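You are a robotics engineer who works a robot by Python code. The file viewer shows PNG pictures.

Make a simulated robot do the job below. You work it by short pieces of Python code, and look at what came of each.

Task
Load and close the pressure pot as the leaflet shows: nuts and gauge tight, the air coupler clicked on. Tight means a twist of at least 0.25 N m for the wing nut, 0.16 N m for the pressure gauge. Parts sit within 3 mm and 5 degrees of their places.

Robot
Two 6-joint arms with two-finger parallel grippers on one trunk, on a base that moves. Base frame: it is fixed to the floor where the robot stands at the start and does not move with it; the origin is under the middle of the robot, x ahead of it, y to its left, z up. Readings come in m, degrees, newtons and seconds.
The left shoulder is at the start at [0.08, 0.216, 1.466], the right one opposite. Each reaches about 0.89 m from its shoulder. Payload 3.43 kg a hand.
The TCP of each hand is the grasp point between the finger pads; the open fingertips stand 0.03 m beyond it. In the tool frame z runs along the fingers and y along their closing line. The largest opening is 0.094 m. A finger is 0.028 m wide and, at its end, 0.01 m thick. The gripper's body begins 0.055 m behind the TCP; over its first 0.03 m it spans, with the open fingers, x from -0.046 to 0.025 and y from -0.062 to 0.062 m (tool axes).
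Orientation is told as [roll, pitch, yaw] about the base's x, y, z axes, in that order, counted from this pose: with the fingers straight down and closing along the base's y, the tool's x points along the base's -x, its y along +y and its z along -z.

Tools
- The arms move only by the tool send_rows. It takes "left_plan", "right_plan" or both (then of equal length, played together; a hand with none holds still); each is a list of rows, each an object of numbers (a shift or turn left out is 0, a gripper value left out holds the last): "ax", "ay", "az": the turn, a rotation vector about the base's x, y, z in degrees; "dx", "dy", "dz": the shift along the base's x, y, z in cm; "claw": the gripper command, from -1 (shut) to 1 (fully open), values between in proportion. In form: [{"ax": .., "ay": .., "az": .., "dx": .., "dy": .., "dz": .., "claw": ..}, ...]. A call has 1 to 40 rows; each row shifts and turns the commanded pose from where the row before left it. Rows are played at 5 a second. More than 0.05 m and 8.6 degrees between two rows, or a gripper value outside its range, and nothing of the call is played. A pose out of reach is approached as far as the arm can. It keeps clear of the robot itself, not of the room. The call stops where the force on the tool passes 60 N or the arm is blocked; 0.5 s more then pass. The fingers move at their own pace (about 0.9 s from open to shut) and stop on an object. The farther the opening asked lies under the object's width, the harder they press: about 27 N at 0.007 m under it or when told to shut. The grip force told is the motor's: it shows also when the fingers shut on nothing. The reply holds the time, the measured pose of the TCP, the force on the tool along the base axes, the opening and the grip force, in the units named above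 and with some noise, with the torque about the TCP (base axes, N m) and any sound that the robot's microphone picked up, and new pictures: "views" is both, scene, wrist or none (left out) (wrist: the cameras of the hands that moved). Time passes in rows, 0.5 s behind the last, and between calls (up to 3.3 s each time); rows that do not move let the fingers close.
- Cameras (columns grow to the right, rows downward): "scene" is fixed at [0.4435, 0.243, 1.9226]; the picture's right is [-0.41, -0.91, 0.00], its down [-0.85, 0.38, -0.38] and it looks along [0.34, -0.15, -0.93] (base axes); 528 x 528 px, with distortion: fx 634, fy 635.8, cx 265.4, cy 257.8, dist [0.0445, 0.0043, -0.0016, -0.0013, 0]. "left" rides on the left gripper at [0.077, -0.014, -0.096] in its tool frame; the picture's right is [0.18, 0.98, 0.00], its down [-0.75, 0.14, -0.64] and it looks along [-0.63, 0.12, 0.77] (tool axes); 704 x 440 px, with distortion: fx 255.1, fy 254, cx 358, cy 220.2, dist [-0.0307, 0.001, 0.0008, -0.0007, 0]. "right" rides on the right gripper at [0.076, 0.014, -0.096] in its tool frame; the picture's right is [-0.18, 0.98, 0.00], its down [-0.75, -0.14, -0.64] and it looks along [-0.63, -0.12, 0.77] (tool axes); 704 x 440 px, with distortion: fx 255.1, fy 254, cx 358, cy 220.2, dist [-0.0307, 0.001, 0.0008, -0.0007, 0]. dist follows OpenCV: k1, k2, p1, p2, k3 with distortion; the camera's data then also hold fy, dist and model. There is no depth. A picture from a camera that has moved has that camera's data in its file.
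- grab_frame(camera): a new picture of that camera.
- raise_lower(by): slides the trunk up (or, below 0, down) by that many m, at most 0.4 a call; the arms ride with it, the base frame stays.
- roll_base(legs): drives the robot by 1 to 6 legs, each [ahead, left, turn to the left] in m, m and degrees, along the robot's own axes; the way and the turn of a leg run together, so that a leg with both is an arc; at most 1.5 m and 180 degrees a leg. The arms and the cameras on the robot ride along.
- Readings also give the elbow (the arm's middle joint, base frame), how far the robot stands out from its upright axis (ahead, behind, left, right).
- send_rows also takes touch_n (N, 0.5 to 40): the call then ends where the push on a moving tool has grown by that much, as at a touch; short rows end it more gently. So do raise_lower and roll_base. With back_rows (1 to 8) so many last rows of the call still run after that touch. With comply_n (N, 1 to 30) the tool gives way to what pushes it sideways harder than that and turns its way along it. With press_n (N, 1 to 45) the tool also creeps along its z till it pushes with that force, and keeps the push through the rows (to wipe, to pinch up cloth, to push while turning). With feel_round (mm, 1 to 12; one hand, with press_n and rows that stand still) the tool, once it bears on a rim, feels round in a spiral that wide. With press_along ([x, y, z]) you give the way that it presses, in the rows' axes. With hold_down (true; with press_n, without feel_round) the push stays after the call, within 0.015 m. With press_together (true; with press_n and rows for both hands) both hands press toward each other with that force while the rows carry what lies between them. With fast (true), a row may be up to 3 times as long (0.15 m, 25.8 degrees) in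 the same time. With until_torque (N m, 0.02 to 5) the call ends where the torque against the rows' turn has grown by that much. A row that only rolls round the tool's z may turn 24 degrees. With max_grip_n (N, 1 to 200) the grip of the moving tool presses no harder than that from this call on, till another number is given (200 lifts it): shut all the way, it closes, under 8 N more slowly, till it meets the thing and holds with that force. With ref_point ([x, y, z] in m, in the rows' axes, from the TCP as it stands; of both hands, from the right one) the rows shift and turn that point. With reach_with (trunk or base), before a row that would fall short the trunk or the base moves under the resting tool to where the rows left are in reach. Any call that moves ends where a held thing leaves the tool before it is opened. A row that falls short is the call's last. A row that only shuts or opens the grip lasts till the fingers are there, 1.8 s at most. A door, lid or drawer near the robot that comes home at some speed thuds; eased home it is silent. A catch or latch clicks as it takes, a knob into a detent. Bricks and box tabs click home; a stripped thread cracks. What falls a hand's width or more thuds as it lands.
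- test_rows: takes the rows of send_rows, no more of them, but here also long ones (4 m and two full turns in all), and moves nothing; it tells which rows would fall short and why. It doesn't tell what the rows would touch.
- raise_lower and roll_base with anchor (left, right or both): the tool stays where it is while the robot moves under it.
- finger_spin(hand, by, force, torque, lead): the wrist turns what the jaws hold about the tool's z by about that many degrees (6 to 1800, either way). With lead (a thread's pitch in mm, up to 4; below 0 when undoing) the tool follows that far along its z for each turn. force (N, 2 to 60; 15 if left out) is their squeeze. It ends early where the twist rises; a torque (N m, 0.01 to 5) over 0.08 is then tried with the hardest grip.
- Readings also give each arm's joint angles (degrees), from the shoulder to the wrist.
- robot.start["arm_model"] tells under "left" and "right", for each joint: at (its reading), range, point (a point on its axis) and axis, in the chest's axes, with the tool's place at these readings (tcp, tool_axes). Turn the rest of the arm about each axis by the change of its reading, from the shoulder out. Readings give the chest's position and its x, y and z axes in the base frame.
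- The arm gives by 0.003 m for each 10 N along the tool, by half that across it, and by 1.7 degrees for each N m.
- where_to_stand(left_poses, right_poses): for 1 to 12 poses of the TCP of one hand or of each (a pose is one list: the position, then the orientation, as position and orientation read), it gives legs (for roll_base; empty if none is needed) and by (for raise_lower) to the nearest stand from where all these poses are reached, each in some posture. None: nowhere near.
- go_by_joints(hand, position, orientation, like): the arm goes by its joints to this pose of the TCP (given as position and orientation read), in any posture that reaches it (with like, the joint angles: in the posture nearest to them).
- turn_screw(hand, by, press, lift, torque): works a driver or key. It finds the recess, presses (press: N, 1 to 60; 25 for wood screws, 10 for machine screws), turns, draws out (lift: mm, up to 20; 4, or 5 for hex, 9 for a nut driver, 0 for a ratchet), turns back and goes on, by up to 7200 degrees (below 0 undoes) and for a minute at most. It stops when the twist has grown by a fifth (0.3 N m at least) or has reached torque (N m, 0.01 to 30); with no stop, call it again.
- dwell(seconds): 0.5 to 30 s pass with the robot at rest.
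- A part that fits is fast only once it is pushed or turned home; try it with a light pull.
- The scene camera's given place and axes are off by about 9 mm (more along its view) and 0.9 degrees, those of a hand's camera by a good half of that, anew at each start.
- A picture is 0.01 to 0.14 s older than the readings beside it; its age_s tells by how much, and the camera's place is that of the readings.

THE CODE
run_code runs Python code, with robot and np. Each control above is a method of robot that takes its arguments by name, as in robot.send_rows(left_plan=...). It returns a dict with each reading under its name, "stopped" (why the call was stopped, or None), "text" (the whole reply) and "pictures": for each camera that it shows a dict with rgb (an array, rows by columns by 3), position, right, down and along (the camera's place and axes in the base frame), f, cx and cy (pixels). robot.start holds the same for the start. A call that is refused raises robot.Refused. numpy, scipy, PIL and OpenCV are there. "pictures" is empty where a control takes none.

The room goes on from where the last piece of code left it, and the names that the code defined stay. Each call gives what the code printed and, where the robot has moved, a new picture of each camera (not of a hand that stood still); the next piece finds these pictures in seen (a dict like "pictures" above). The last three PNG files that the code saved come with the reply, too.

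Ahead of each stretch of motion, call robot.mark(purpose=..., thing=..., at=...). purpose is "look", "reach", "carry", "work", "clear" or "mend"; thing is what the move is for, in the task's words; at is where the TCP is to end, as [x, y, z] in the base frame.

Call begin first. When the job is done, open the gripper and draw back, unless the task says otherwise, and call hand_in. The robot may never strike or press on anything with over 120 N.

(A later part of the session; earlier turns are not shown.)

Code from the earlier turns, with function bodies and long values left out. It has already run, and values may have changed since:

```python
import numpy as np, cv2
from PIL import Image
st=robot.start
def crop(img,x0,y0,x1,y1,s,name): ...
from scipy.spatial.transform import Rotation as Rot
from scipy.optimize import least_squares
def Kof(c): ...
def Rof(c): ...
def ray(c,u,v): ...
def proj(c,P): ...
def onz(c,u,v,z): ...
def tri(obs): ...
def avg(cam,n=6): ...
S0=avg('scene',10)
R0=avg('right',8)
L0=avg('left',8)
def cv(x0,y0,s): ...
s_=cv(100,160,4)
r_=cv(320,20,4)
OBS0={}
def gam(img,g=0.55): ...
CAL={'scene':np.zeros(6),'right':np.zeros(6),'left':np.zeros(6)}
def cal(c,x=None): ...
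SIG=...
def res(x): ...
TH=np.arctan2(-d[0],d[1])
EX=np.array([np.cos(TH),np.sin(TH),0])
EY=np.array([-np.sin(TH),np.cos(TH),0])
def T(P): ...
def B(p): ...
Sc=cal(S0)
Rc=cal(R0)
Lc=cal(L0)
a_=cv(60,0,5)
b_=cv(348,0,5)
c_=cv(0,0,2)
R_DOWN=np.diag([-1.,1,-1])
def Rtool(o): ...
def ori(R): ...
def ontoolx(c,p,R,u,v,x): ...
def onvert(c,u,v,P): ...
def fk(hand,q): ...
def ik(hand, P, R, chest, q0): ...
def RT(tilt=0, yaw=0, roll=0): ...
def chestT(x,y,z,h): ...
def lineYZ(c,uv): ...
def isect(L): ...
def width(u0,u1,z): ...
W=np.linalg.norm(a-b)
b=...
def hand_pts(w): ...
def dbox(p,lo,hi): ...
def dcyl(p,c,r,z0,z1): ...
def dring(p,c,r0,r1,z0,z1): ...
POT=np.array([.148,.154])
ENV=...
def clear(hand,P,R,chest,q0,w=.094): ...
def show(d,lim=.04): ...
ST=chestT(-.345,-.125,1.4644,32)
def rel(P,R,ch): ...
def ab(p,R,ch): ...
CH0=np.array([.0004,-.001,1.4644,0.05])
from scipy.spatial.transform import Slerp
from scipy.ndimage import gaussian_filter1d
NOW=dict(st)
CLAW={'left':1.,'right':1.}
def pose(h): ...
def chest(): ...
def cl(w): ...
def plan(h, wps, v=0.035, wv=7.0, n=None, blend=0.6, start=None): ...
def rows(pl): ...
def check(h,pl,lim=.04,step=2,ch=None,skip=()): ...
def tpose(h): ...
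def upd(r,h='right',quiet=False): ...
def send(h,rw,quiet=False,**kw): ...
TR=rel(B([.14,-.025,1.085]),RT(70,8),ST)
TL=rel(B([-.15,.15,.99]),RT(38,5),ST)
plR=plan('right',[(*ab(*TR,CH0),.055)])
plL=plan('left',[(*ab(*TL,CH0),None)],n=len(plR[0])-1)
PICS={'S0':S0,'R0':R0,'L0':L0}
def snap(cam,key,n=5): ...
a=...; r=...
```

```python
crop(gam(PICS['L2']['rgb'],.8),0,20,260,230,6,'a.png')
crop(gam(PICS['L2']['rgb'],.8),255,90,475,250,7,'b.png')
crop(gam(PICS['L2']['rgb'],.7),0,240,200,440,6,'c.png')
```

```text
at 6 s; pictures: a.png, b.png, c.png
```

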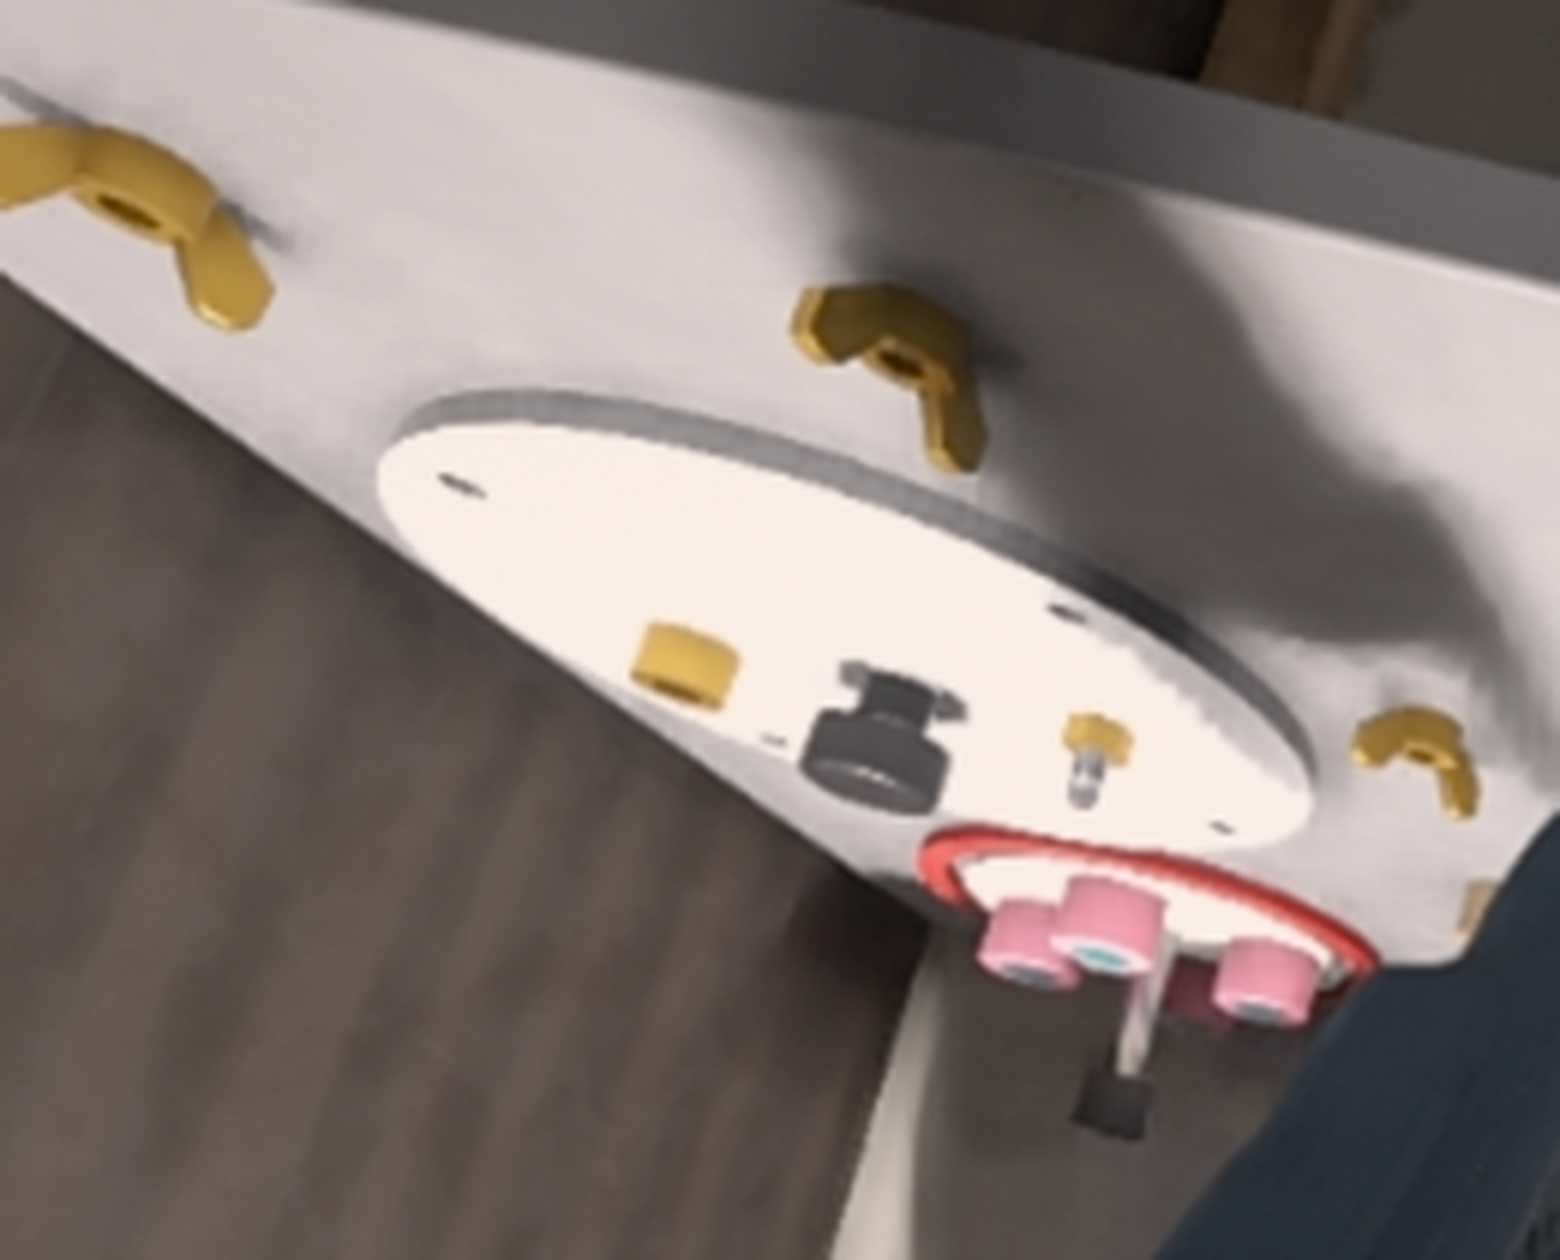

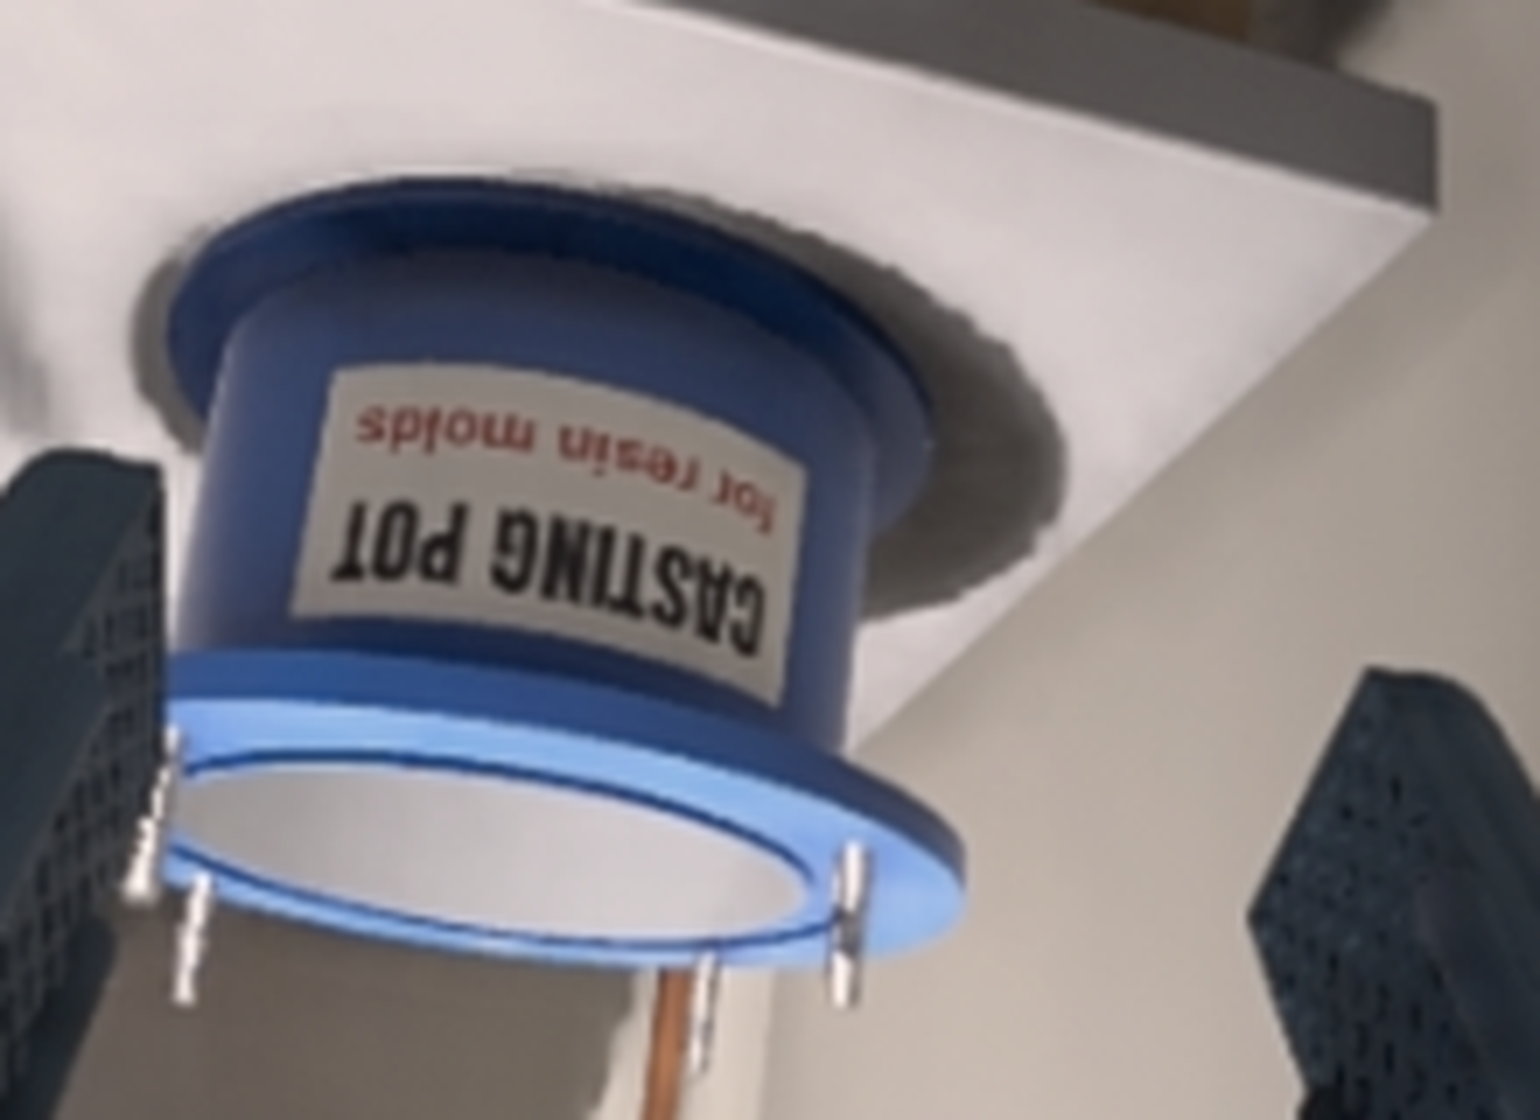

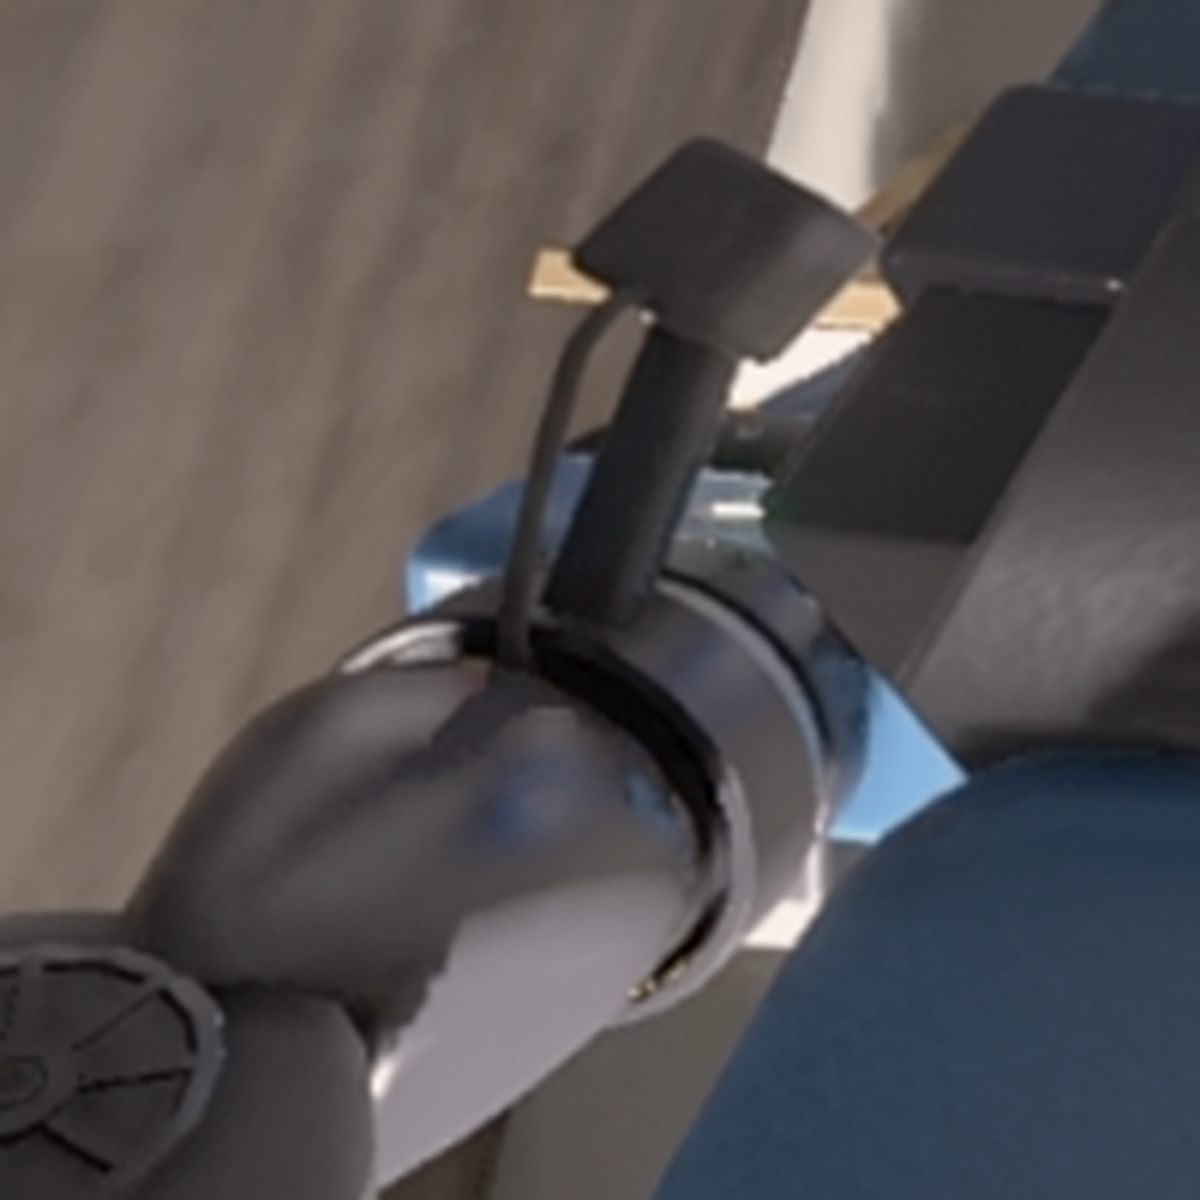

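```python
def tiles(items,name,half=16,s=12,cols=4,g=.75,marks=None):
    ims=[]
    for n,(c,u,v) in enumerate(items):
        u0,v0=int(round(u))-half,int(round(v))-half
        p=np.pad(gam(c['rgb'],g),((200,200),(200,200),(0,0)))[v0+200:v0+200+2*half,u0+200:u0+200+2*half]
        im=cv2.resize(p,None,fx=s,fy=s,interpolation=cv2.INTER_CUBIC)
        stp=5 if half<=20 else 10
        for k in range(2*half):
            if (u0+k)%stp==0: x=int((k+.5)*s);cv2.line(im,(x,0),(x,8),(0,255,0),1);cv2.putText(im,str(u0+k),(x-12,20),0,.4,(0,255,0),1)
            if (v0+k)%stp==0: y=int((k+.5)*s);cv2.line(im,(0,y),(8,y),(0,255,0),1);cv2.putText(im,str(v0+k),(10,y+4),0,.4,(0,255,0),1)
        mk=[(u,v)] if marks is None else marks[n]
        for a,b in mk: cv2.circle(im,(int(round((a-u0+.5)*s-.5)),int(round((b-v0+.5)*s-.5))),1 if len(mk)>8 else 2,(255,0,0),-1)
        im[-1]=0;im[:,-1]=0;ims.append(im)
    while len(ims)%cols: ims.append(ims[0]*0)
    Image.fromarray(np.vstack([np.hstack(ims[i:i+cols]) for i in range(0,len(ims),cols)])).save(name)
OBS={k:[({id(S0):'S0',id(R0):'R0',id(L0):'L0'}[id(c)],u,v) for c,u,v in o] for k,o in OBS0.items()}
la=cv(0,20,6);lb=cv(255,90,7);lc=cv(0,240,6);r2=lambda X,Y:(703-c_(X,Y)[0],439-c_(X,Y)[1])
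def add(k,*o): OBS.setdefault(k,[]).extend([(p,*uv) for p,uv in o])
for k,q in dict(nutA=(130,209),nutB=(901,362),hFR=(461,485),hFL=(1066,612),hBR=(774,740),hBL=(1222,828),boss=(676,690),knob=(871,787),plug=(1083,801),moldF=(1103,958),moldR=(1025,974)).items(): add(k,('L2',la(*q)))
add('nutC',('S0',s_(727,616)),('L2',la(1420,754)));add('moldL',('S0',s_(952,121)),('L2',la(1260,1012)))
add('cFL',('L2',lb(1438,213)));add('studBR',('L2',lb(184,1000)));add('studBRb',('L2',lb(201,878)))
add('studFR',('L2',lb(138,897)),('S0',s_(488,789)));add('studFL',('L2',lb(845,1003)),('S0',s_(131,793)));add('studBL',('L2',lb(698,1075)),('S0',s_(153,461)))
add('studFLb',('L2',lb(851,846)),('S0',s_(148,812)));add('studBLb',('L2',lb(708,954)),('S0',s_(170,490)),('R0',r_(1462,1220)))
add('shFLt',('S0',a_(362,838)),('R2',r2(331,583)));add('shFLb',('S0',a_(375,864)),('R2',r2(330,605)))
add('shFRt',('S0',b_(516,824)),('R2',r2(1088,446)),('R1',c_(862,314)),('L2',lc(528,295)));add('shFRb',('S0',b_(505,851)),('R2',r2(1097,466)),('R1',c_(862,296)),('L2',lc(538,248)))
add('brR',('R2',r2(944,590)),('R1',c_(850,226)));add('brL',('R2',r2(514,666)),('R1',c_(1248,162)));add('brRf',('R2',r2(968,514)),('R1',c_(865,279)))
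add('rtop',('R2',r2(981,790)),('R1',c_(930,49)),('L2',la(1107,1130)),('L0',cv(40,250,9)(347,822)))
add('rbot',('R2',r2(993,828)),('R1',c_(931,17)),('L2',la(1121,1078)),('L0',cv(40,250,9)(437,722)))
# points fixed to the hands: name -> (side, right px, left px)
TP=[('s1',-1,(402,654),(425,619)),('s2',-1,(527,645),(590,636)),('s2',1,(879,613),(946,669)),('s1',1,(1038,597),(1072,679)),('rt',-1,(384,605),(392,553)),('rt',1,(1073,533),(1085,624)),('rb',-1,(308,743),(303,715)),('rb',1,(1167,680),(1168,770)),('tf',-1,(552,363),(557,311)),('tf',1,(894,307),(902,371)),('tb',-1,(584,432),(557,398)),('tb',1,(891,393),(867,441))]
TP0={'s1':[.025,.038,-.064],'s2':[.025,.02,-.064],'rt':[.025,.044,-.058],'rb':[.025,.044,-.075],'tf':[.012,.047,.029],'tb':[-.012,.047,.029]}
def fproj(c,P):
    q=(np.atleast_2d(P)-c['position'])@np.array([c['right'],c['down'],c['along']]).T;x=q[:,0]/q[:,2];y=q[:,1]/q[:,2];k1,k2,p1,p2,_=c['dist'];r2_=x*x+y*y;f=1+k1*r2_+k2*r2_**2
    return np.c_[c['f']*(x*f+2*p1*x*y+p2*(r2_+2*x*x))+c['cx'],c['fy']*(y*f+p1*(r2_+2*y*y)+2*p2*x*y)+c['cy']]
SAMEZ=[['hFR','hBR','hBL','hFL'],['nutA','nutB','nutC'],['cFR','cFL'],['moldF','moldR','moldL'],['studFR','studFL','studBL','studBR'],['studFLb','studBLb','studBRb'],['shFLt','shFRt'],['shFLb','shFRb']]
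def ba(verbose=True):
    names=list(OBS);tn=list(TP0);cams=['scene','right','left']
    byp={}
    for i,k in enumerate(names):
        for p,u,v in OBS[k]: byp.setdefault(p,[]).append((i,u,v))
    byp={p:np.array(v) for p,v in byp.items()}
    def res(x):
        C=dict(zip(cams,x[:18].reshape(3,6)));r=[C[k]/SIG[k] for k in C];tp=dict(zip(tn,x[18:36].reshape(-1,3)));P=x[36:].reshape(-1,3)
        for p,a in byp.items(): c=PICS[p];r.append(((fproj(cal(c,C[c['name']]),P[a[:,0].astype(int)])-a[:,1:])/.3).ravel())
        for j,c in((2,R0),(3,L0)):
            Q=np.array([tp[t[0]]*[1,t[1],1] for t in TP])@c['Rt'].T+c['tcp'];r.append(((fproj(cal(c,C[c['name']]),Q)-[c_(*t[j]) for t in TP])/.8).ravel())
        r.append(np.array([tp['rt'][0]-.025,tp['rb'][0]-tp['rt'][0],tp['tf'][0]+tp['tb'][0],tp['tf'][2]-tp['tb'][2],(tp['tf'][2]-.0295),tp['tf'][1]-.047,tp['tb'][1]-.047])/.0007)
        for g in SAMEZ: z=P[[names.index(k) for k in g],2];r.append((z-z.mean())/.0002)
        return np.concatenate(r)
    x0=np.r_[np.concatenate([CAL[k] for k in cams]),np.ravel(list(TP0.values())),np.concatenate([tri([(cal(PICS[p]),u,v) for p,u,v in OBS[k]])[0] for k in names])]
    s=least_squares(res,x0,loss='soft_l1',x_scale=.01)
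    for i,k in enumerate(cams): CAL[k]=s.x[6*i:6*i+6];print(k,(CAL[k][:3]*1000).round(1),np.degrees(CAL[k][3:]).round(2))
    print(dict(zip(tn,s.x[18:36].reshape(-1,3).round(4).tolist())))
    P=dict(zip(names,s.x[36:].reshape(-1,3)))
    if verbose:
        for k in names: print(k,T(P[k]).round(4),' '.join(f"{p}{(fproj(cal(PICS[p]),P[k])[0]-[u,v]).round(1)}" for p,u,v in OBS[k]))
    return P
for k in('R0','R1','R2','L0','L1','L2'):
    c=PICS[k];print(k,(c['Rt'].T@(c['position']-c['tcp'])).round(4),(c['Rt'].T@c['along']).round(4))
PW=ba()
```

```text
R0 [ 0.0767  0.0132 -0.0959] [-0.6305 -0.1199  0.7669]
R1 [ 0.0762  0.0147 -0.0955] [-0.6305 -0.1174  0.7673]
R2 [ 0.0774  0.0152 -0.096 ] [-0.6298 -0.1178  0.7676]
L0 [ 0.0752 -0.0128 -0.0969] [-0.631   0.1223  0.7661]
L1 [ 0.0753 -0.0136 -0.0966] [-0.6301  0.1188  0.7674]
L2 [ 0.0766 -0.0142 -0.096 ] [-0.6314  0.1187  0.7663]
scene [-1.4 -7.4 -7. ] [-0.21  0.12 -1.01]
right [-0.6 -2.  -2. ] [ 0.41 -0.27 -0.45]
left [-4.1 -6.4 -0.8] [ 0.2  -0.01 -0.03]
{'s1': [0.0245, 0.0395, -0.0636], 's2': [0.0244, 0.0217, -0.0635], 'rt': [0.0243, 0.047, -0.0553], 'rb': [0.0245, 0.0465, -0.0742], 'tf': [0.0147, 0.0475, 0.0294], 'tb': [-0.0126, 0.0475, 0.0294]}
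nutA [ 0.0499 -0.2322  0.809 ] S0[-0.3  0. ] R0[-0.2  0.1] L0[0.2 0.2] L2[-0.4 -0. ]
nutB [ 0.0471 -0.0907  0.809 ] S0[-0.   0.1] R0[-0.1 -0.4] L0[-0.1  0.1] L2[0.1 0.1]
hFR [ 0.1427 -0.2388  0.8063] S0[ 0.  -0.2] R0[ 0.1 -0.1] L0[-0.3  0. ] L2[ 0.3 -0.4]
hBR [ 0.2817 -0.2443  0.8062] S0[ 0.  -0.1] R0[ 0.3 -0.1] L0[-0.2  0.2] L2[ 0.  -0.1]
hBL [ 0.2872 -0.1057  0.8062] S0[ 0.1 -0.1] R0[0.2 0.1] L2[-0.  -0.1]
hFL [ 0.148  -0.1     0.8063] S0[-0.  -0.1] L0[-0.1 -0.3] L2[ 0.2 -0. ]
knob [ 0.215  -0.1716  0.8396] S0[-0.  -0.1] R0[ 0.1 -0.9] L0[-0.5  1.2] L2[ 0.2 -0.5]
boss [ 0.2128 -0.2272  0.8224] S0[0.1 0.1] R0[-0.  -0.2] L0[-0.1  0.7] L2[ 0.2 -0.1]
plug [ 0.2177 -0.1173  0.8297] S0[-0.1  0.4] R0[-0.   0.3] L0[-0.1  0.2] L2[ 0.1 -1.1]
cFR [-0.002  -0.3079  0.7948] S0[-0.1  0.5] R0[-0.1  0.1]
cFL [-0.005   0.2993  0.7948] S0[-0.3  0.1] L0[ 0.1 -0.1] L2[-0.3  0.1]
studBR [0.2161 0.0829 0.9491] S0[ 0.1 -0. ] R0[0.1 0.3] L2[-0.1 -0.1]
studBRb [0.2155 0.0826 0.9162] S0[ 0.2 -0.2] R0[-0.  -1.3] L2[0.5 0.1]
moldF [ 0.3866 -0.1767  0.8324] S0[ 0. -0.] L0[0.2 0.5] L2[-0.4 -0.4]
moldR [ 0.4319 -0.2222  0.8324] S0[0.1 0.1] L0[-0.2  0.2] L2[ 0.7 -0.2]
nutC [ 0.1889 -0.0182  0.809 ] S0[0.3 0.2] L2[0.2 0.3]
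moldL [ 0.4324 -0.1309  0.8324] S0[-0.2 -0.1] L2[-0.2 -0.1]
studFR [0.077  0.0822 0.9493] L2[ 0.3 -0.2] S0[ 0.3 -0. ]
studFL [0.0767 0.222  0.9491] L2[-0.   0.1] S0[-0.  0.]
studBL [0.2147 0.2226 0.9492] L2[ 0.  -0.3] S0[-0. -0.]
studFLb [0.0766 0.2204 0.9161] L2[0.3 0.3] S0[ 0.5 -0. ]
studBLb [0.2148 0.2213 0.9161] L2[-0.1  0.4] S0[ 0.  -0.5] R0[ 0.1 -1.5]
shFLt [0.3313 0.2126 1.0965] S0[-0.1 -0. ] R2[-0.   0.4]
shFLb [0.3301 0.2115 1.0827] S0[-0.2  0.1] R2[-0.2  0.2]
shFRt [ 0.334  -0.2664  1.0967] S0[ 0.  -0.1] R2[-0.5 -0.2] R1[0.3 0.3] L2[ 0.2 -0.4]
shFRb [ 0.3326 -0.2662  1.0828] S0[-0.4 -0. ] R2[-1.3 -0.6] R1[-0.1  0.5] L2[0.3 0.3]
brR [ 0.5483 -0.2378  1.0214] R2[0.  0.1] R1[-0.  -0.1]
brL [0.5558 0.1905 1.021 ] R2[-0. -0.] R1[0. 0.]
brRf [ 0.4595 -0.2409  1.0801] R2[-0.1 -0.4] R1[0.1 1.4]
rtop [ 0.4328 -0.1766  0.8944] R2[-0.1  0.5] R1[-0.  -0.2] L2[0.1 0.1] L0[ 0.1 -0.1]
rbot [ 0.4294 -0.1756  0.8724] R2[0.1 0.2] R1[-0.  -0.2] L2[-0.1  0.2] L0[-0.  -1.2]
at 6 s; pictures: none, as the robot has not moved
```

```python
for i in range(4):
    g=robot.grab_frame(camera='right');c=g['pictures']['right'];print(list(g),c['position'],c['along'],c['right'])
print(seen['right']['position'],PICS['R2']['position'])
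for k in('R0','R1','R2','L0','L1','L2'): print(k,PICS[k]['position'])
for h,k in(('right','R2'),('left','L2')):
    p,R,_=fk(h,NOW[h+'_joint angles']);A=np.array(NOW['chest axes']).T;P=A@p+NOW['chest position'];print(P.round(4),NOW[h+'_position'],((A@R).T@(PICS[k]['position']-P)).round(4))
from scipy.ndimage import map_coordinates
def circ(c,r,z,a): a=np.radians(a);return B([c[0],c[1],z])+r*(np.outer(np.cos(a),EX)+np.outer(np.sin(a),EY))
def edges(c,P,P2,rng=3,thr=6):
    uv=fproj(c,P);t=fproj(c,P2)-uv;t/=np.linalg.norm(t,axis=1)[:,None];n=np.c_[-t[:,1],t[:,0]]
    s=np.arange(-rng-1,rng+1.01,.1);out=[]
    img=c['rgb'].astype(float)
    for p,nn,tt in zip(uv,n,t):
        if not(3<p[0]<img.shape[1]-4 and 3<p[1]<img.shape[0]-4): out.append([np.nan]*4);continue
        pr=np.mean([[map_coordinates(img[:,:,k],[p[1]+s*nn[1]+j*tt[1],p[0]+s*nn[0]+j*tt[0]],order=1) for k in range(3)] for j in(-1,0,1)],0)
        g=np.linalg.norm(gaussian_filter1d(pr,6,order=1,axis=1),axis=0)*10;i=10+np.argmax(g[10:-10])
        out.append([*(p+s[i]*nn),*nn] if g[i]>thr and 10<i<len(s)-11 else [np.nan]*4)
    return np.array(out)
def fitcirc(views,x0,free=(0,1,2,3),rngs=(4,2,1.5),draw=None,thr=6):
    x=np.array(x0,float);free=list(free)
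    for rng in rngs:
        E=[(c,a,edges(c,circ(x,x[2],x[3],a),circ(x,x[2],x[3],a+.5),rng,thr)) for c,a in views]
        def f(y):
            xx=x.copy();xx[free]=y;r=np.concatenate([((fproj(c,circ(xx,xx[2],xx[3],a))-e[:,:2])*e[:,2:]).sum(1) for c,a,e in E]);return r[~np.isnan(r)]
        s=least_squares(f,x[free],loss='cauchy',f_scale=.3,x_scale=.001);x[free]=s.x
    print(x.round(4),'n',len(s.fun),'med',np.median(abs(s.fun)).round(2));return x
A360=np.arange(0,360,4.)
C=lambda k:cal(PICS[k])
print('flange');fl=fitcirc([(C('S0'),A360),(C('L2'),np.arange(100,215,3.))],[.146,.152,.112,.917])
print('inner');fitcirc([(C('S0'),A360)],[.146,.152,.074,fl[3]-.003],free=(0,1,2))
print('recess');fitcirc([(C('S0'),np.arange(-20,100,3.))],[.146,.152,.087,fl[3]-.001],free=(2,),rngs=(2,))
print('floor');fitcirc([(C('S0'),np.arange(-50,100,3.))],[fl[0],fl[1],.074,.805],free=(3,),thr=3)
print('lid');fitcirc([(C('S0'),A360),(C('R0'),np.arange(190,350,4.)),(C('L0'),np.arange(130,330,4.)),(C('L2'),A360)],[.215,-.172,.112,.806])
print('gasket out');fitcirc([(C('S0'),np.arange(70,290,4.))],[.432,-.177,.085,.798],free=(0,1,2))
print('gasket in');fitcirc([(C('S0'),np.arange(70,290,4.))],[.432,-.177,.075,.80],free=(0,1,2),rngs=(2,1.5))
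print('rack');fitcirc([(C('S0'),np.arange(70,290,4.))],[.432,-.177,.069,.798],free=(0,1,2),rngs=(2,1.5))
```

```text
['stopped', 'text', 'taken', 'pictures'] [0.588  0.1271 1.0461] [ 0.8772 -0.3508  0.3275] [0.3096 0.9351 0.1723]
['stopped', 'text', 'taken', 'pictures'] [0.588  0.1271 1.0461] [ 0.8772 -0.3508  0.3275] [0.3096 0.9351 0.1723]
['stopped', 'text', 'taken', 'pictures'] [0.588  0.1271 1.0461] [ 0.8772 -0.3508  0.3275] [0.3096 0.9351 0.1723]
['stopped', 'text', 'taken', 'pictures'] [0.588  0.1271 1.0461] [ 0.8772 -0.3508  0.3275] [0.3096 0.9351 0.1723]
[0.588  0.1271 1.0461] [0.588  0.1271 1.0461]
R0 [ 0.4409 -0.1273  1.0956]
R1 [ 0.3643 -0.1127  1.0459]
R2 [0.588  0.1271 1.0461]
L0 [0.3838 0.2462 1.0963]
L1 [0.2    0.1712 1.0195]
L2 [0.3781 0.3803 1.0193]
[0.6962 0.0838 1.0855] [0.6971, 0.0829, 1.0858] [ 0.0769  0.0146 -0.0949]
[0.4959 0.3583 0.9913] [0.4964, 0.3582, 0.9909] [ 0.0765 -0.014  -0.0954]
flange
[0.1462 0.1525 0.112  0.9162] n 129 med 0.1
inner
[0.1473 0.1529 0.0755 0.9132] n 89 med 0.09
recess
[0.146  0.152  0.09   0.9152] n 35 med 0.15
floor
[0.1462 0.1525 0.074  0.808 ] n 50 med 0.11
lid
[ 0.2146 -0.172   0.112   0.8066] n 261 med 0.11
gasket out
[ 0.4318 -0.1763  0.0882  0.798 ] n 52 med 0.09
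gasket in
[ 0.4342 -0.1771  0.0724  0.8   ] n 55 med 0.06
rack
[ 0.4353 -0.1775  0.0726  0.798 ] n 55 med 0.07
at 6 s; pictures: none, as the robot has not moved
```

```python
def camT(h):
    s=1 if h=='right' else -1
    al=np.array([-.6302,-.1178*s,.7675]);al/=np.linalg.norm(al);ri=np.array([-.1837*s,.983,0]);ri-=al*(ri@al);ri/=np.linalg.norm(ri)
    return np.array([.0765,.0143*s,-.096]),np.array([ri,np.cross(al,ri),al])
def posec(c,h):
    p,M=camT(h);U,_,Vt=np.linalg.svd(Rof(c).T@M);R=U@Vt;return c['position']-R@p,R
def pose(h): return posec(robot.grab_frame(camera=h)['pictures'][h],h)
for k,c in PICS.items():
    if c['name']!='scene': c['tcp'],c['Rt']=posec(c,c['name'])
PW=ba(False)
for k in['cFR','rtop','studFR','studBL','hFR','moldF']:print(k,T(PW[k]).round(4))
POT[:]=[.146,.1525]
ENV['table']=lambda p:dbox(p,[0,-.307,.76],[.55,.3,.795])
ENV['shelf']=lambda p:np.minimum(dbox(p,[.331,-.266,1.082],[.6,.213,1.097]),np.minimum(dbox(p,[.46,-.247,1.02],[.6,-.232,1.09]),dbox(p,[.46,.183,1.02],[.6,.198,1.09])))
ENV['back']=lambda p:.54-p[:,0]
ENV['pot']=lambda p:np.minimum(dring(p,POT,.075,.112,.904,.916),dring(p,POT,.075,.09,.8,.91))
ENV['studs']=lambda p:np.min([dcyl(p,POT+[a,b],.004,.91,.95) for a in(-.0693,.0693) for b in(-.0693,.0693)],0)
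ENV['lid']=lambda p:np.minimum(dcyl(p,[.215,-.172],.112,.79,.807),dbox(p,[.198,-.24,.8],[.232,-.108,.841]))
RG=RT(44,0)
def tcp(p,R,dz=.018,dx=0.): return B(p)-R@np.array([dx,0,dz])
KN=np.array([.432,-.1765,.884])
pre=tcp(KN+[-.055,0,.035],RG)
pl=plan('right',[(tcp(KN+[-.13,0.01,.08],RG),RG,None),(pre,RG,None)])
check('right',pl)
for p in(KN,KN+[0,0,.01],KN+[-.03,0,.03],[.146,.1525,1.06],[.146,.1525,.893]):
    q,e,d,j=clear('right',tcp(p,RG),RG,chest(),NOW['right_joint angles'],.024);print(p,q.round(),round(e,1),show(d),T(j[3]).round(2),T(j[5]).round(2))
print(robot.test_rows(right_plan=rows(pl))['text'])
```

```text
scene [ -2.9  -7.  -10.6] [-0.12  0.19 -0.88]
right [-2.1 -2.5 -2. ] [ 0.3  -0.18 -0.42]
left [-2.2 -5.  -0.8] [ 0.26 -0.14  0.12]
{'s1': [0.0252, 0.0393, -0.0635], 's2': [0.0254, 0.0215, -0.0637], 'rt': [0.0247, 0.047, -0.055], 'rb': [0.025, 0.0464, -0.074], 'tf': [0.015, 0.0476, 0.0298], 'tb': [-0.0123, 0.0478, 0.03]}
cFR [-0.0017 -0.3087  0.7947]
rtop [ 0.4334 -0.1772  0.8943]
studFR [0.0777 0.0832 0.9498]
studBL [0.2163 0.2237 0.9498]
hFR [ 0.1435 -0.2393  0.8054]
moldF [ 0.3887 -0.1777  0.8314]
0 [ 0.14  -0.026  1.085] [-30 -17   0 123 -58 -64  61] 0.0 {}
2 [ 0.161 -0.045  1.07 ] [-23 -18   0 122 -51 -61  56] 0.0 {}
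4 [ 0.202 -0.084  1.04 ] [ -9 -16   0 119 -38 -57  44] 0.0 {}
6 [ 0.243 -0.123  1.01 ] [  3 -12   0 114 -25 -56  32] 0.0 {}
8 [ 0.285 -0.159  0.98 ] [ 13  -5   0 106 -16 -59  22] 0.0 {}
10 [ 0.337 -0.173  0.948] [ 17   2   0  93 -13 -53  19] 0.0 {'shelf': 0.038}
12 [ 0.364 -0.176  0.932] [ 19   7   0  85 -12 -49  18] 0.0 {'shelf': 0.034}
[ 0.432  -0.1765  0.884 ] [ 20.  17.   0.  64. -13. -38.  19.] 0.0 {'shelf': 0.023} [-0.02 -0.24  1.13] [ 0.28 -0.18  1.04]
[ 0.432  -0.1765  0.894 ] [ 20.  17.   0.  66. -12. -40.  18.] 0.0 {'shelf': 0.018} [-0.03 -0.24  1.13] [ 0.28 -0.18  1.05]
[ 0.402  -0.1765  0.914 ] [ 20.  11.   0.  78. -12. -46.  17.] 0.0 {'shelf': 0.026} [-0.06 -0.24  1.12] [ 0.25 -0.18  1.07]
[0.146, 0.1525, 1.06] [-38.  17.   0.  96. -41. -94.  60.] 0.0 {} [-0.12 -0.14  1.13] [-0.01  0.15  1.22]
[0.146, 0.1525, 0.893] [-38.  16.   0.  67. -44. -71.  80.] 0.0 {'pot': 0.009, 'studs': 0.018} [-0.12 -0.14  1.13] [-0.01  0.15  1.05]
every row is in reach
at 6 s; pictures: scene
```

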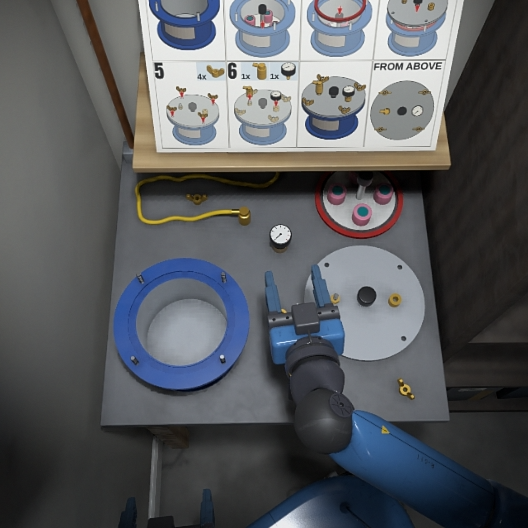

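```python
robot.mark(purpose='reach',thing='mold rack',at=tcp(KN,RG).tolist())
r=send('right',rows(pl));print(T(pre))
c=snap('right','R3');snap('left','L3');snap('scene','S3')
crop(gam(c['rgb'],.75),180,0,704,300,3,'a.png')
print(fproj(C('R3'),PW['rtop']),fproj(C('R3'),PW['moldF']))
```

```text
t 8.5 stop: None [ 0.3648 -0.1741  0.932 ] [  0.2 -44.    0. ] F [0.9, 0.2, -0.3] M [-0.04, -0.01, 0.0] w 0.0559 0.2 {"right joints allow a turn about the tool's z of": [150.0, -190.0]}
[ 0.36449615 -0.1765      0.93194812]
[[362.9645399 184.0835633]] [[342.08527897  73.14608778]]
at 8 s; pictures: scene, right, a.png
```

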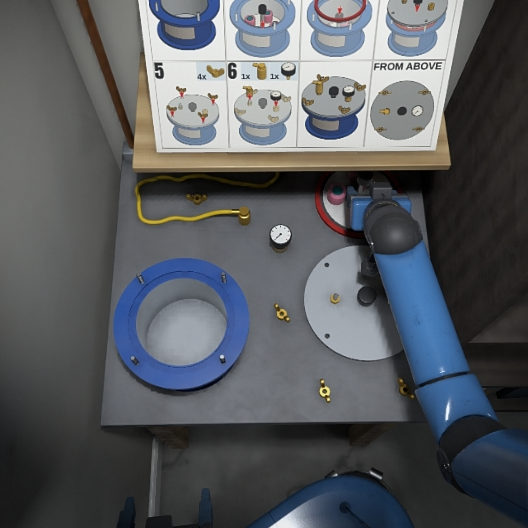

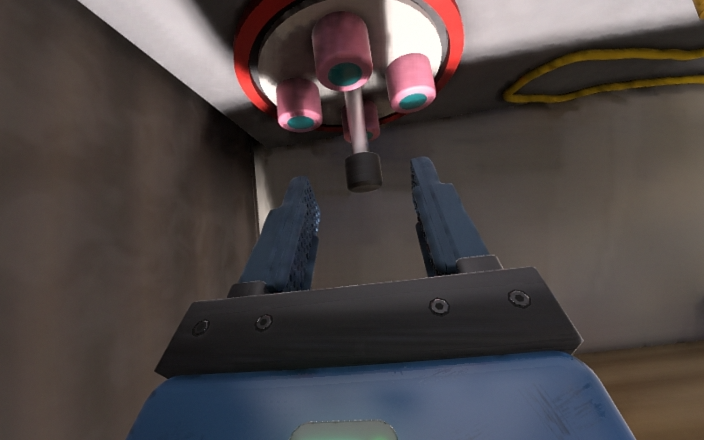

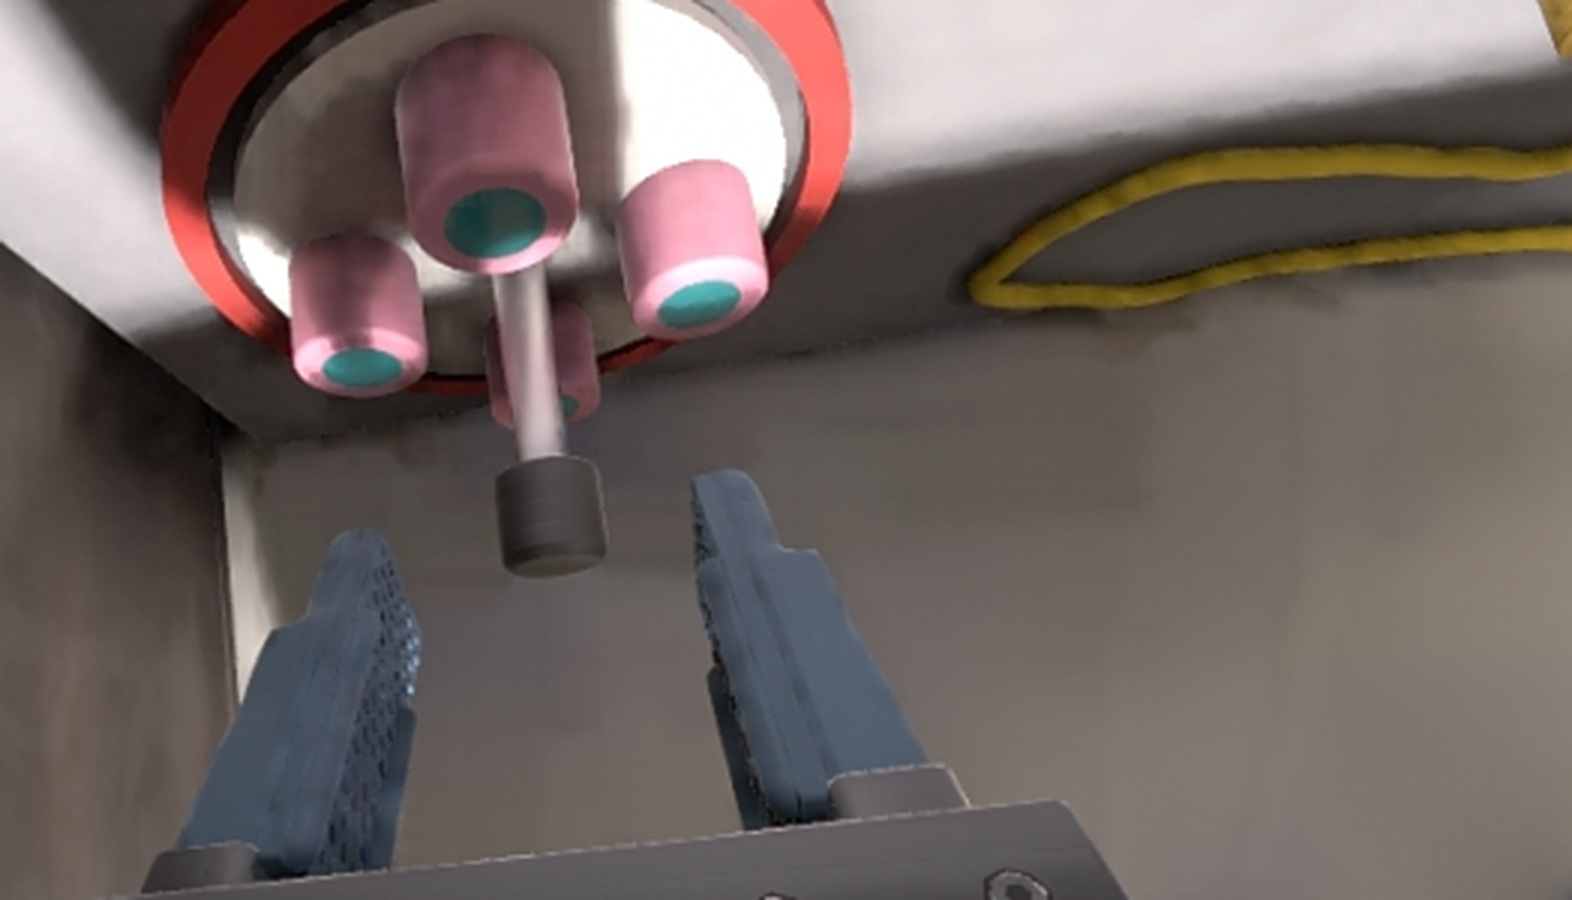

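```python
def fkpose(h):
    p,R,_=fk(h,NOW[h+'_joint angles']);A=np.array(NOW['chest axes']).T;return A@p+NOW['chest position'],A@R
print(T(NOW['right_position']).round(4),T(pose('right')[0]).round(4),T(fkpose('right')[0]).round(4),NOW['chest position'],NOW['chest axes'])
q=cv(180,0,3)
add('moldF',('R3',q(495,222)));add('moldR',('R3',q(362,367)));add('moldL',('R3',q(699,304)));add('rtop',('R3',q(555,558)))
PW=ba(False)
def rep(*ks):
    for k in ks: print(k,T(PW[k]).round(4),' '.join(f"{p}{(fproj(C(p),PW[k])[0]-[u,v]).round(1)}" for p,u,v in OBS[k]))
rep('rtop','moldF','moldR','moldL','cFR','studFR','studBL')
print('gasket top out');g=fitcirc([(C('S0'),np.r_[70:110:3.,250:290:3.]),(C('R3'),np.r_[60:130:3.,230:300:3.])],[.433,-.177,.088,.80],rngs=(3,2,1.5))
print('gasket top in');fitcirc([(C('R3'),np.r_[105:140:2.,215:255:2.])],[g[0],g[1],.077,g[3]],free=(2,),rngs=(3,1.5))
print('rack');fitcirc([(C('R3'),np.r_[100:160:2.,200:290:2.])],[.433,-.177,.07,.799],free=(0,1,2),rngs=(3,1.5))
```

```text
[ 0.3643 -0.1747  0.9326] [ 0.3648 -0.1741  0.932 ] [ 0.365  -0.1745  0.9331] [0.2119, 0.1799, 1.4657] [[0.9865, 0.1636, 0.0], [-0.1636, 0.9865, 0.0], [0.0, 0.0, 1.0]]
scene [ -1.6  -6.5 -10.7] [-0.1   0.08 -0.96]
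right [-2.4 -2.7 -2.2] [ 0.15 -0.03 -0.39]
left [-2.1 -5.2 -1. ] [ 0.11 -0.11  0.09]
{'s1': [0.0256, 0.0391, -0.0638], 's2': [0.0259, 0.0214, -0.0639], 'rt': [0.025, 0.0469, -0.0553], 'rb': [0.0254, 0.0462, -0.0742], 'tf': [0.0149, 0.0477, 0.0297], 'tb': [-0.0125, 0.0478, 0.03]}
rtop [ 0.4329 -0.1761  0.8961] R2[0.1 0.6] R1[ 0.3 -0.1] L2[0.1 0.3] L0[0.1 0.1] R3[-0.4 -0.2]
moldF [ 0.3873 -0.1759  0.8337] S0[-0.2  0.3] L0[0.4 0.7] L2[-0.3 -0.2] R3[-0.1  0.1]
moldR [ 0.4335 -0.222   0.8337] S0[0.1 0. ] L0[-0.2  0.5] L2[0.7 0. ] R3[-0.  -0.2]
moldL [ 0.4335 -0.1295  0.8337] S0[-0.6  0.1] L2[0.1 0. ] R3[-0.2 -0. ]
cFR [-0.0013 -0.3083  0.7959] S0[0.4 0.3] R0[0.1 0.2]
studFR [0.0773 0.0835 0.9507] L2[ 0.2 -0. ] S0[0.2 0. ]
studBL [0.2155 0.224  0.9508] L2[ 0.  -0.4] S0[-0. -0.]
gasket top out
[ 0.4332 -0.1757  0.0879  0.8058] n 61 med 0.14
gasket top in
[ 0.4332 -0.1757  0.0783  0.8058] n 34 med 0.14
rack
[ 0.4338 -0.1773  0.0706  0.799 ] n 36 med 0.22
at 8 s; pictures: none, as the robot has not moved
```

```python
KN=np.array([.433,-.1761,.885])
def go(wps,h='right',v=.035,wv=7.,n=None,blend=.6,tail=(),quiet=False,**kw):
    rw=rows(plan(h,wps,v,wv,n,blend))+list(tail)
    while len(rw)>40:
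        r=send(h,rw[:40],quiet=True,**kw);rw=rw[40:]
        if r['stopped']: print(r['text']);return r
    return send(h,rw,quiet=quiet,**kw)
r=go([(tcp(KN,RG),RG,.04)],v=.025)
if r['stopped'] is None: send('right',[dict(claw=-1)])
c=snap('right','R4');crop(gam(c['rgb'],.75),180,0,560,300,3,'a.png')
```

```text
t 9.9 stop: None [ 0.4213 -0.1769  0.8965] [ -0.1 -44.1   0.1] F [-0.3, -0.7, 0.2] M [0.0, 0.0, -0.01] w 0.041 0.1 {"right joints allow a turn about the tool's z of": [150.0, -190.0]}
t 10.7 stop: None [ 0.4215 -0.1769  0.8965] [ -0.1 -44.1   0. ] F [0.5, 0.6, 0.3] M [0.03, 0.02, 0.03] w 0.027 27.3 {'left_mean force': [0.09, -0.29, -0.04], 'right_mean force': [0.22, 0.33, 0.12], "right joints allow a turn about the tool's z of": [150.0, -190.0]}
at 11 s; pictures: scene, right, a.png
```

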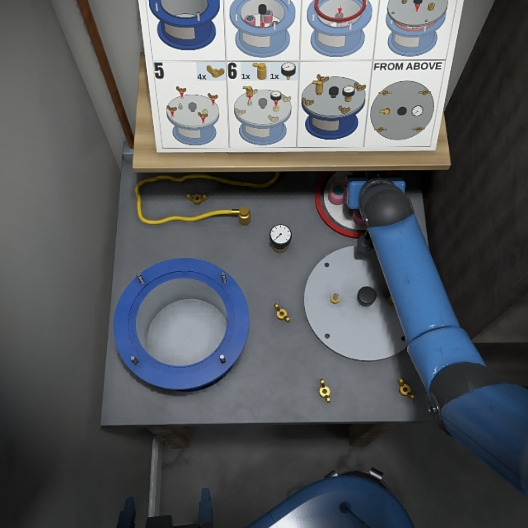

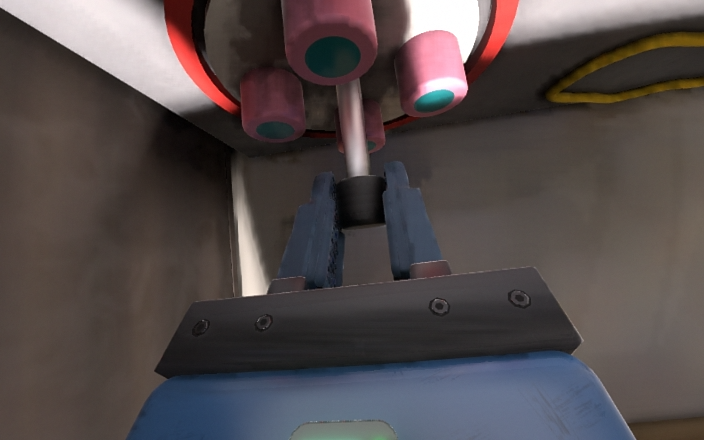

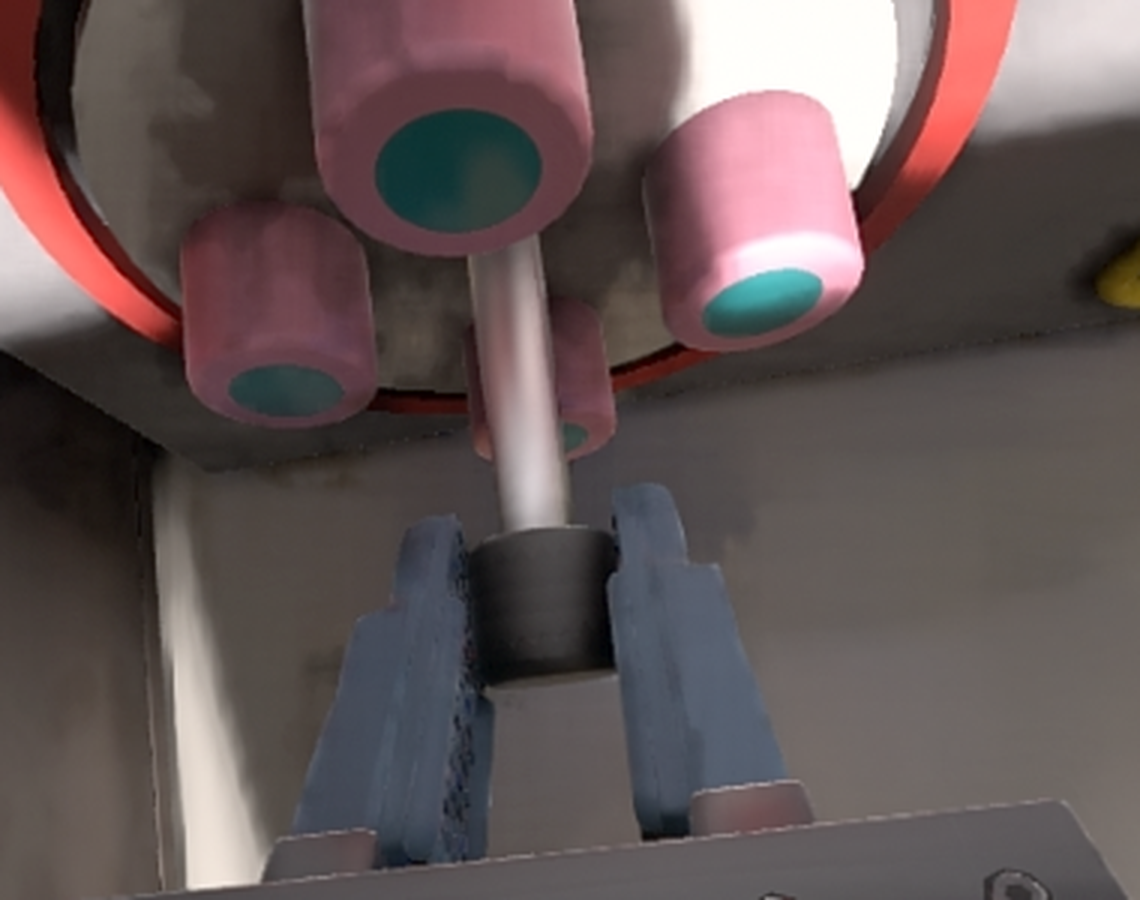

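```python
Pg,Rg=pose('right');K0=np.array([.433,-.1769,.885])
def at(k): return Pg+B(k)-B(K0)
wps=[(at(K0+[-.001,0,.016]),None,None),(at(K0+[-.11,.005,.10]),None,None),(at([.2,-.05,1.06]),None,None),(at([.1465,.1535,1.058]),None,None)]
pl1=plan('right',wps[:1],v=.012,n=2)
pl=plan('right',wps[1:],v=.03,start=(wps[0][0],Rg),blend=.8)
check('right',pl,.03,3)
robot.mark(purpose='carry',thing='mold rack',at=at([.1465,.1535,.894]).tolist())
r=send('right',rows(pl1)+rows(pl))
c=snap('right','R5');snap('left','L5');snap('scene','S5')
crop(gam(c['rgb'],.75),100,0,620,300,3,'a.png');crop(gam(PICS['S5']['rgb']),100,240,270,410,6,'b.png');crop(gam(PICS['L5']['rgb'],.8),255,150,475,310,6,'c.png')
```

```text
0 [ 0.421 -0.177  0.912] [ 21  16   0  68 -12 -41  17] 0.0 {'shelf': 0.015}
3 [ 0.373 -0.175  0.949] [ 19   7   0  86 -12 -51  17] 0.0 {'shelf': 0.015}
6 [ 0.305 -0.161  1.   ] [ 14  -2   0 107 -14 -63  19] 0.0 {}
9 [ 0.246 -0.107  1.037] [  1  -6   0 117 -22 -73  30] 0.0 {}
12 [ 0.192 -0.046  1.068] [-14  -5   0 122 -30 -84  40] 0.0 {}
15 [0.165 0.038 1.071] [-27   3   0 114 -36 -90  49] 0.0 {}
18 [0.143 0.125 1.07 ] [-35  13   0 101 -40 -93  58] 0.0 {}
20 [0.135 0.154 1.069] [-38  17   0  96 -41 -93  60] 0.0 {}
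t 15.6 stop: None [0.134  0.1538 1.0714] [ -0.2 -44.    0.1] F [0.6, 1.1, -2.3] M [0.02, 0.03, 0.02] w 0.027 27.3 {"right joints allow a turn about the tool's z of": [110.0, -230.0]}
at 16 s; pictures: scene, right, a.png, b.png, c.png
```

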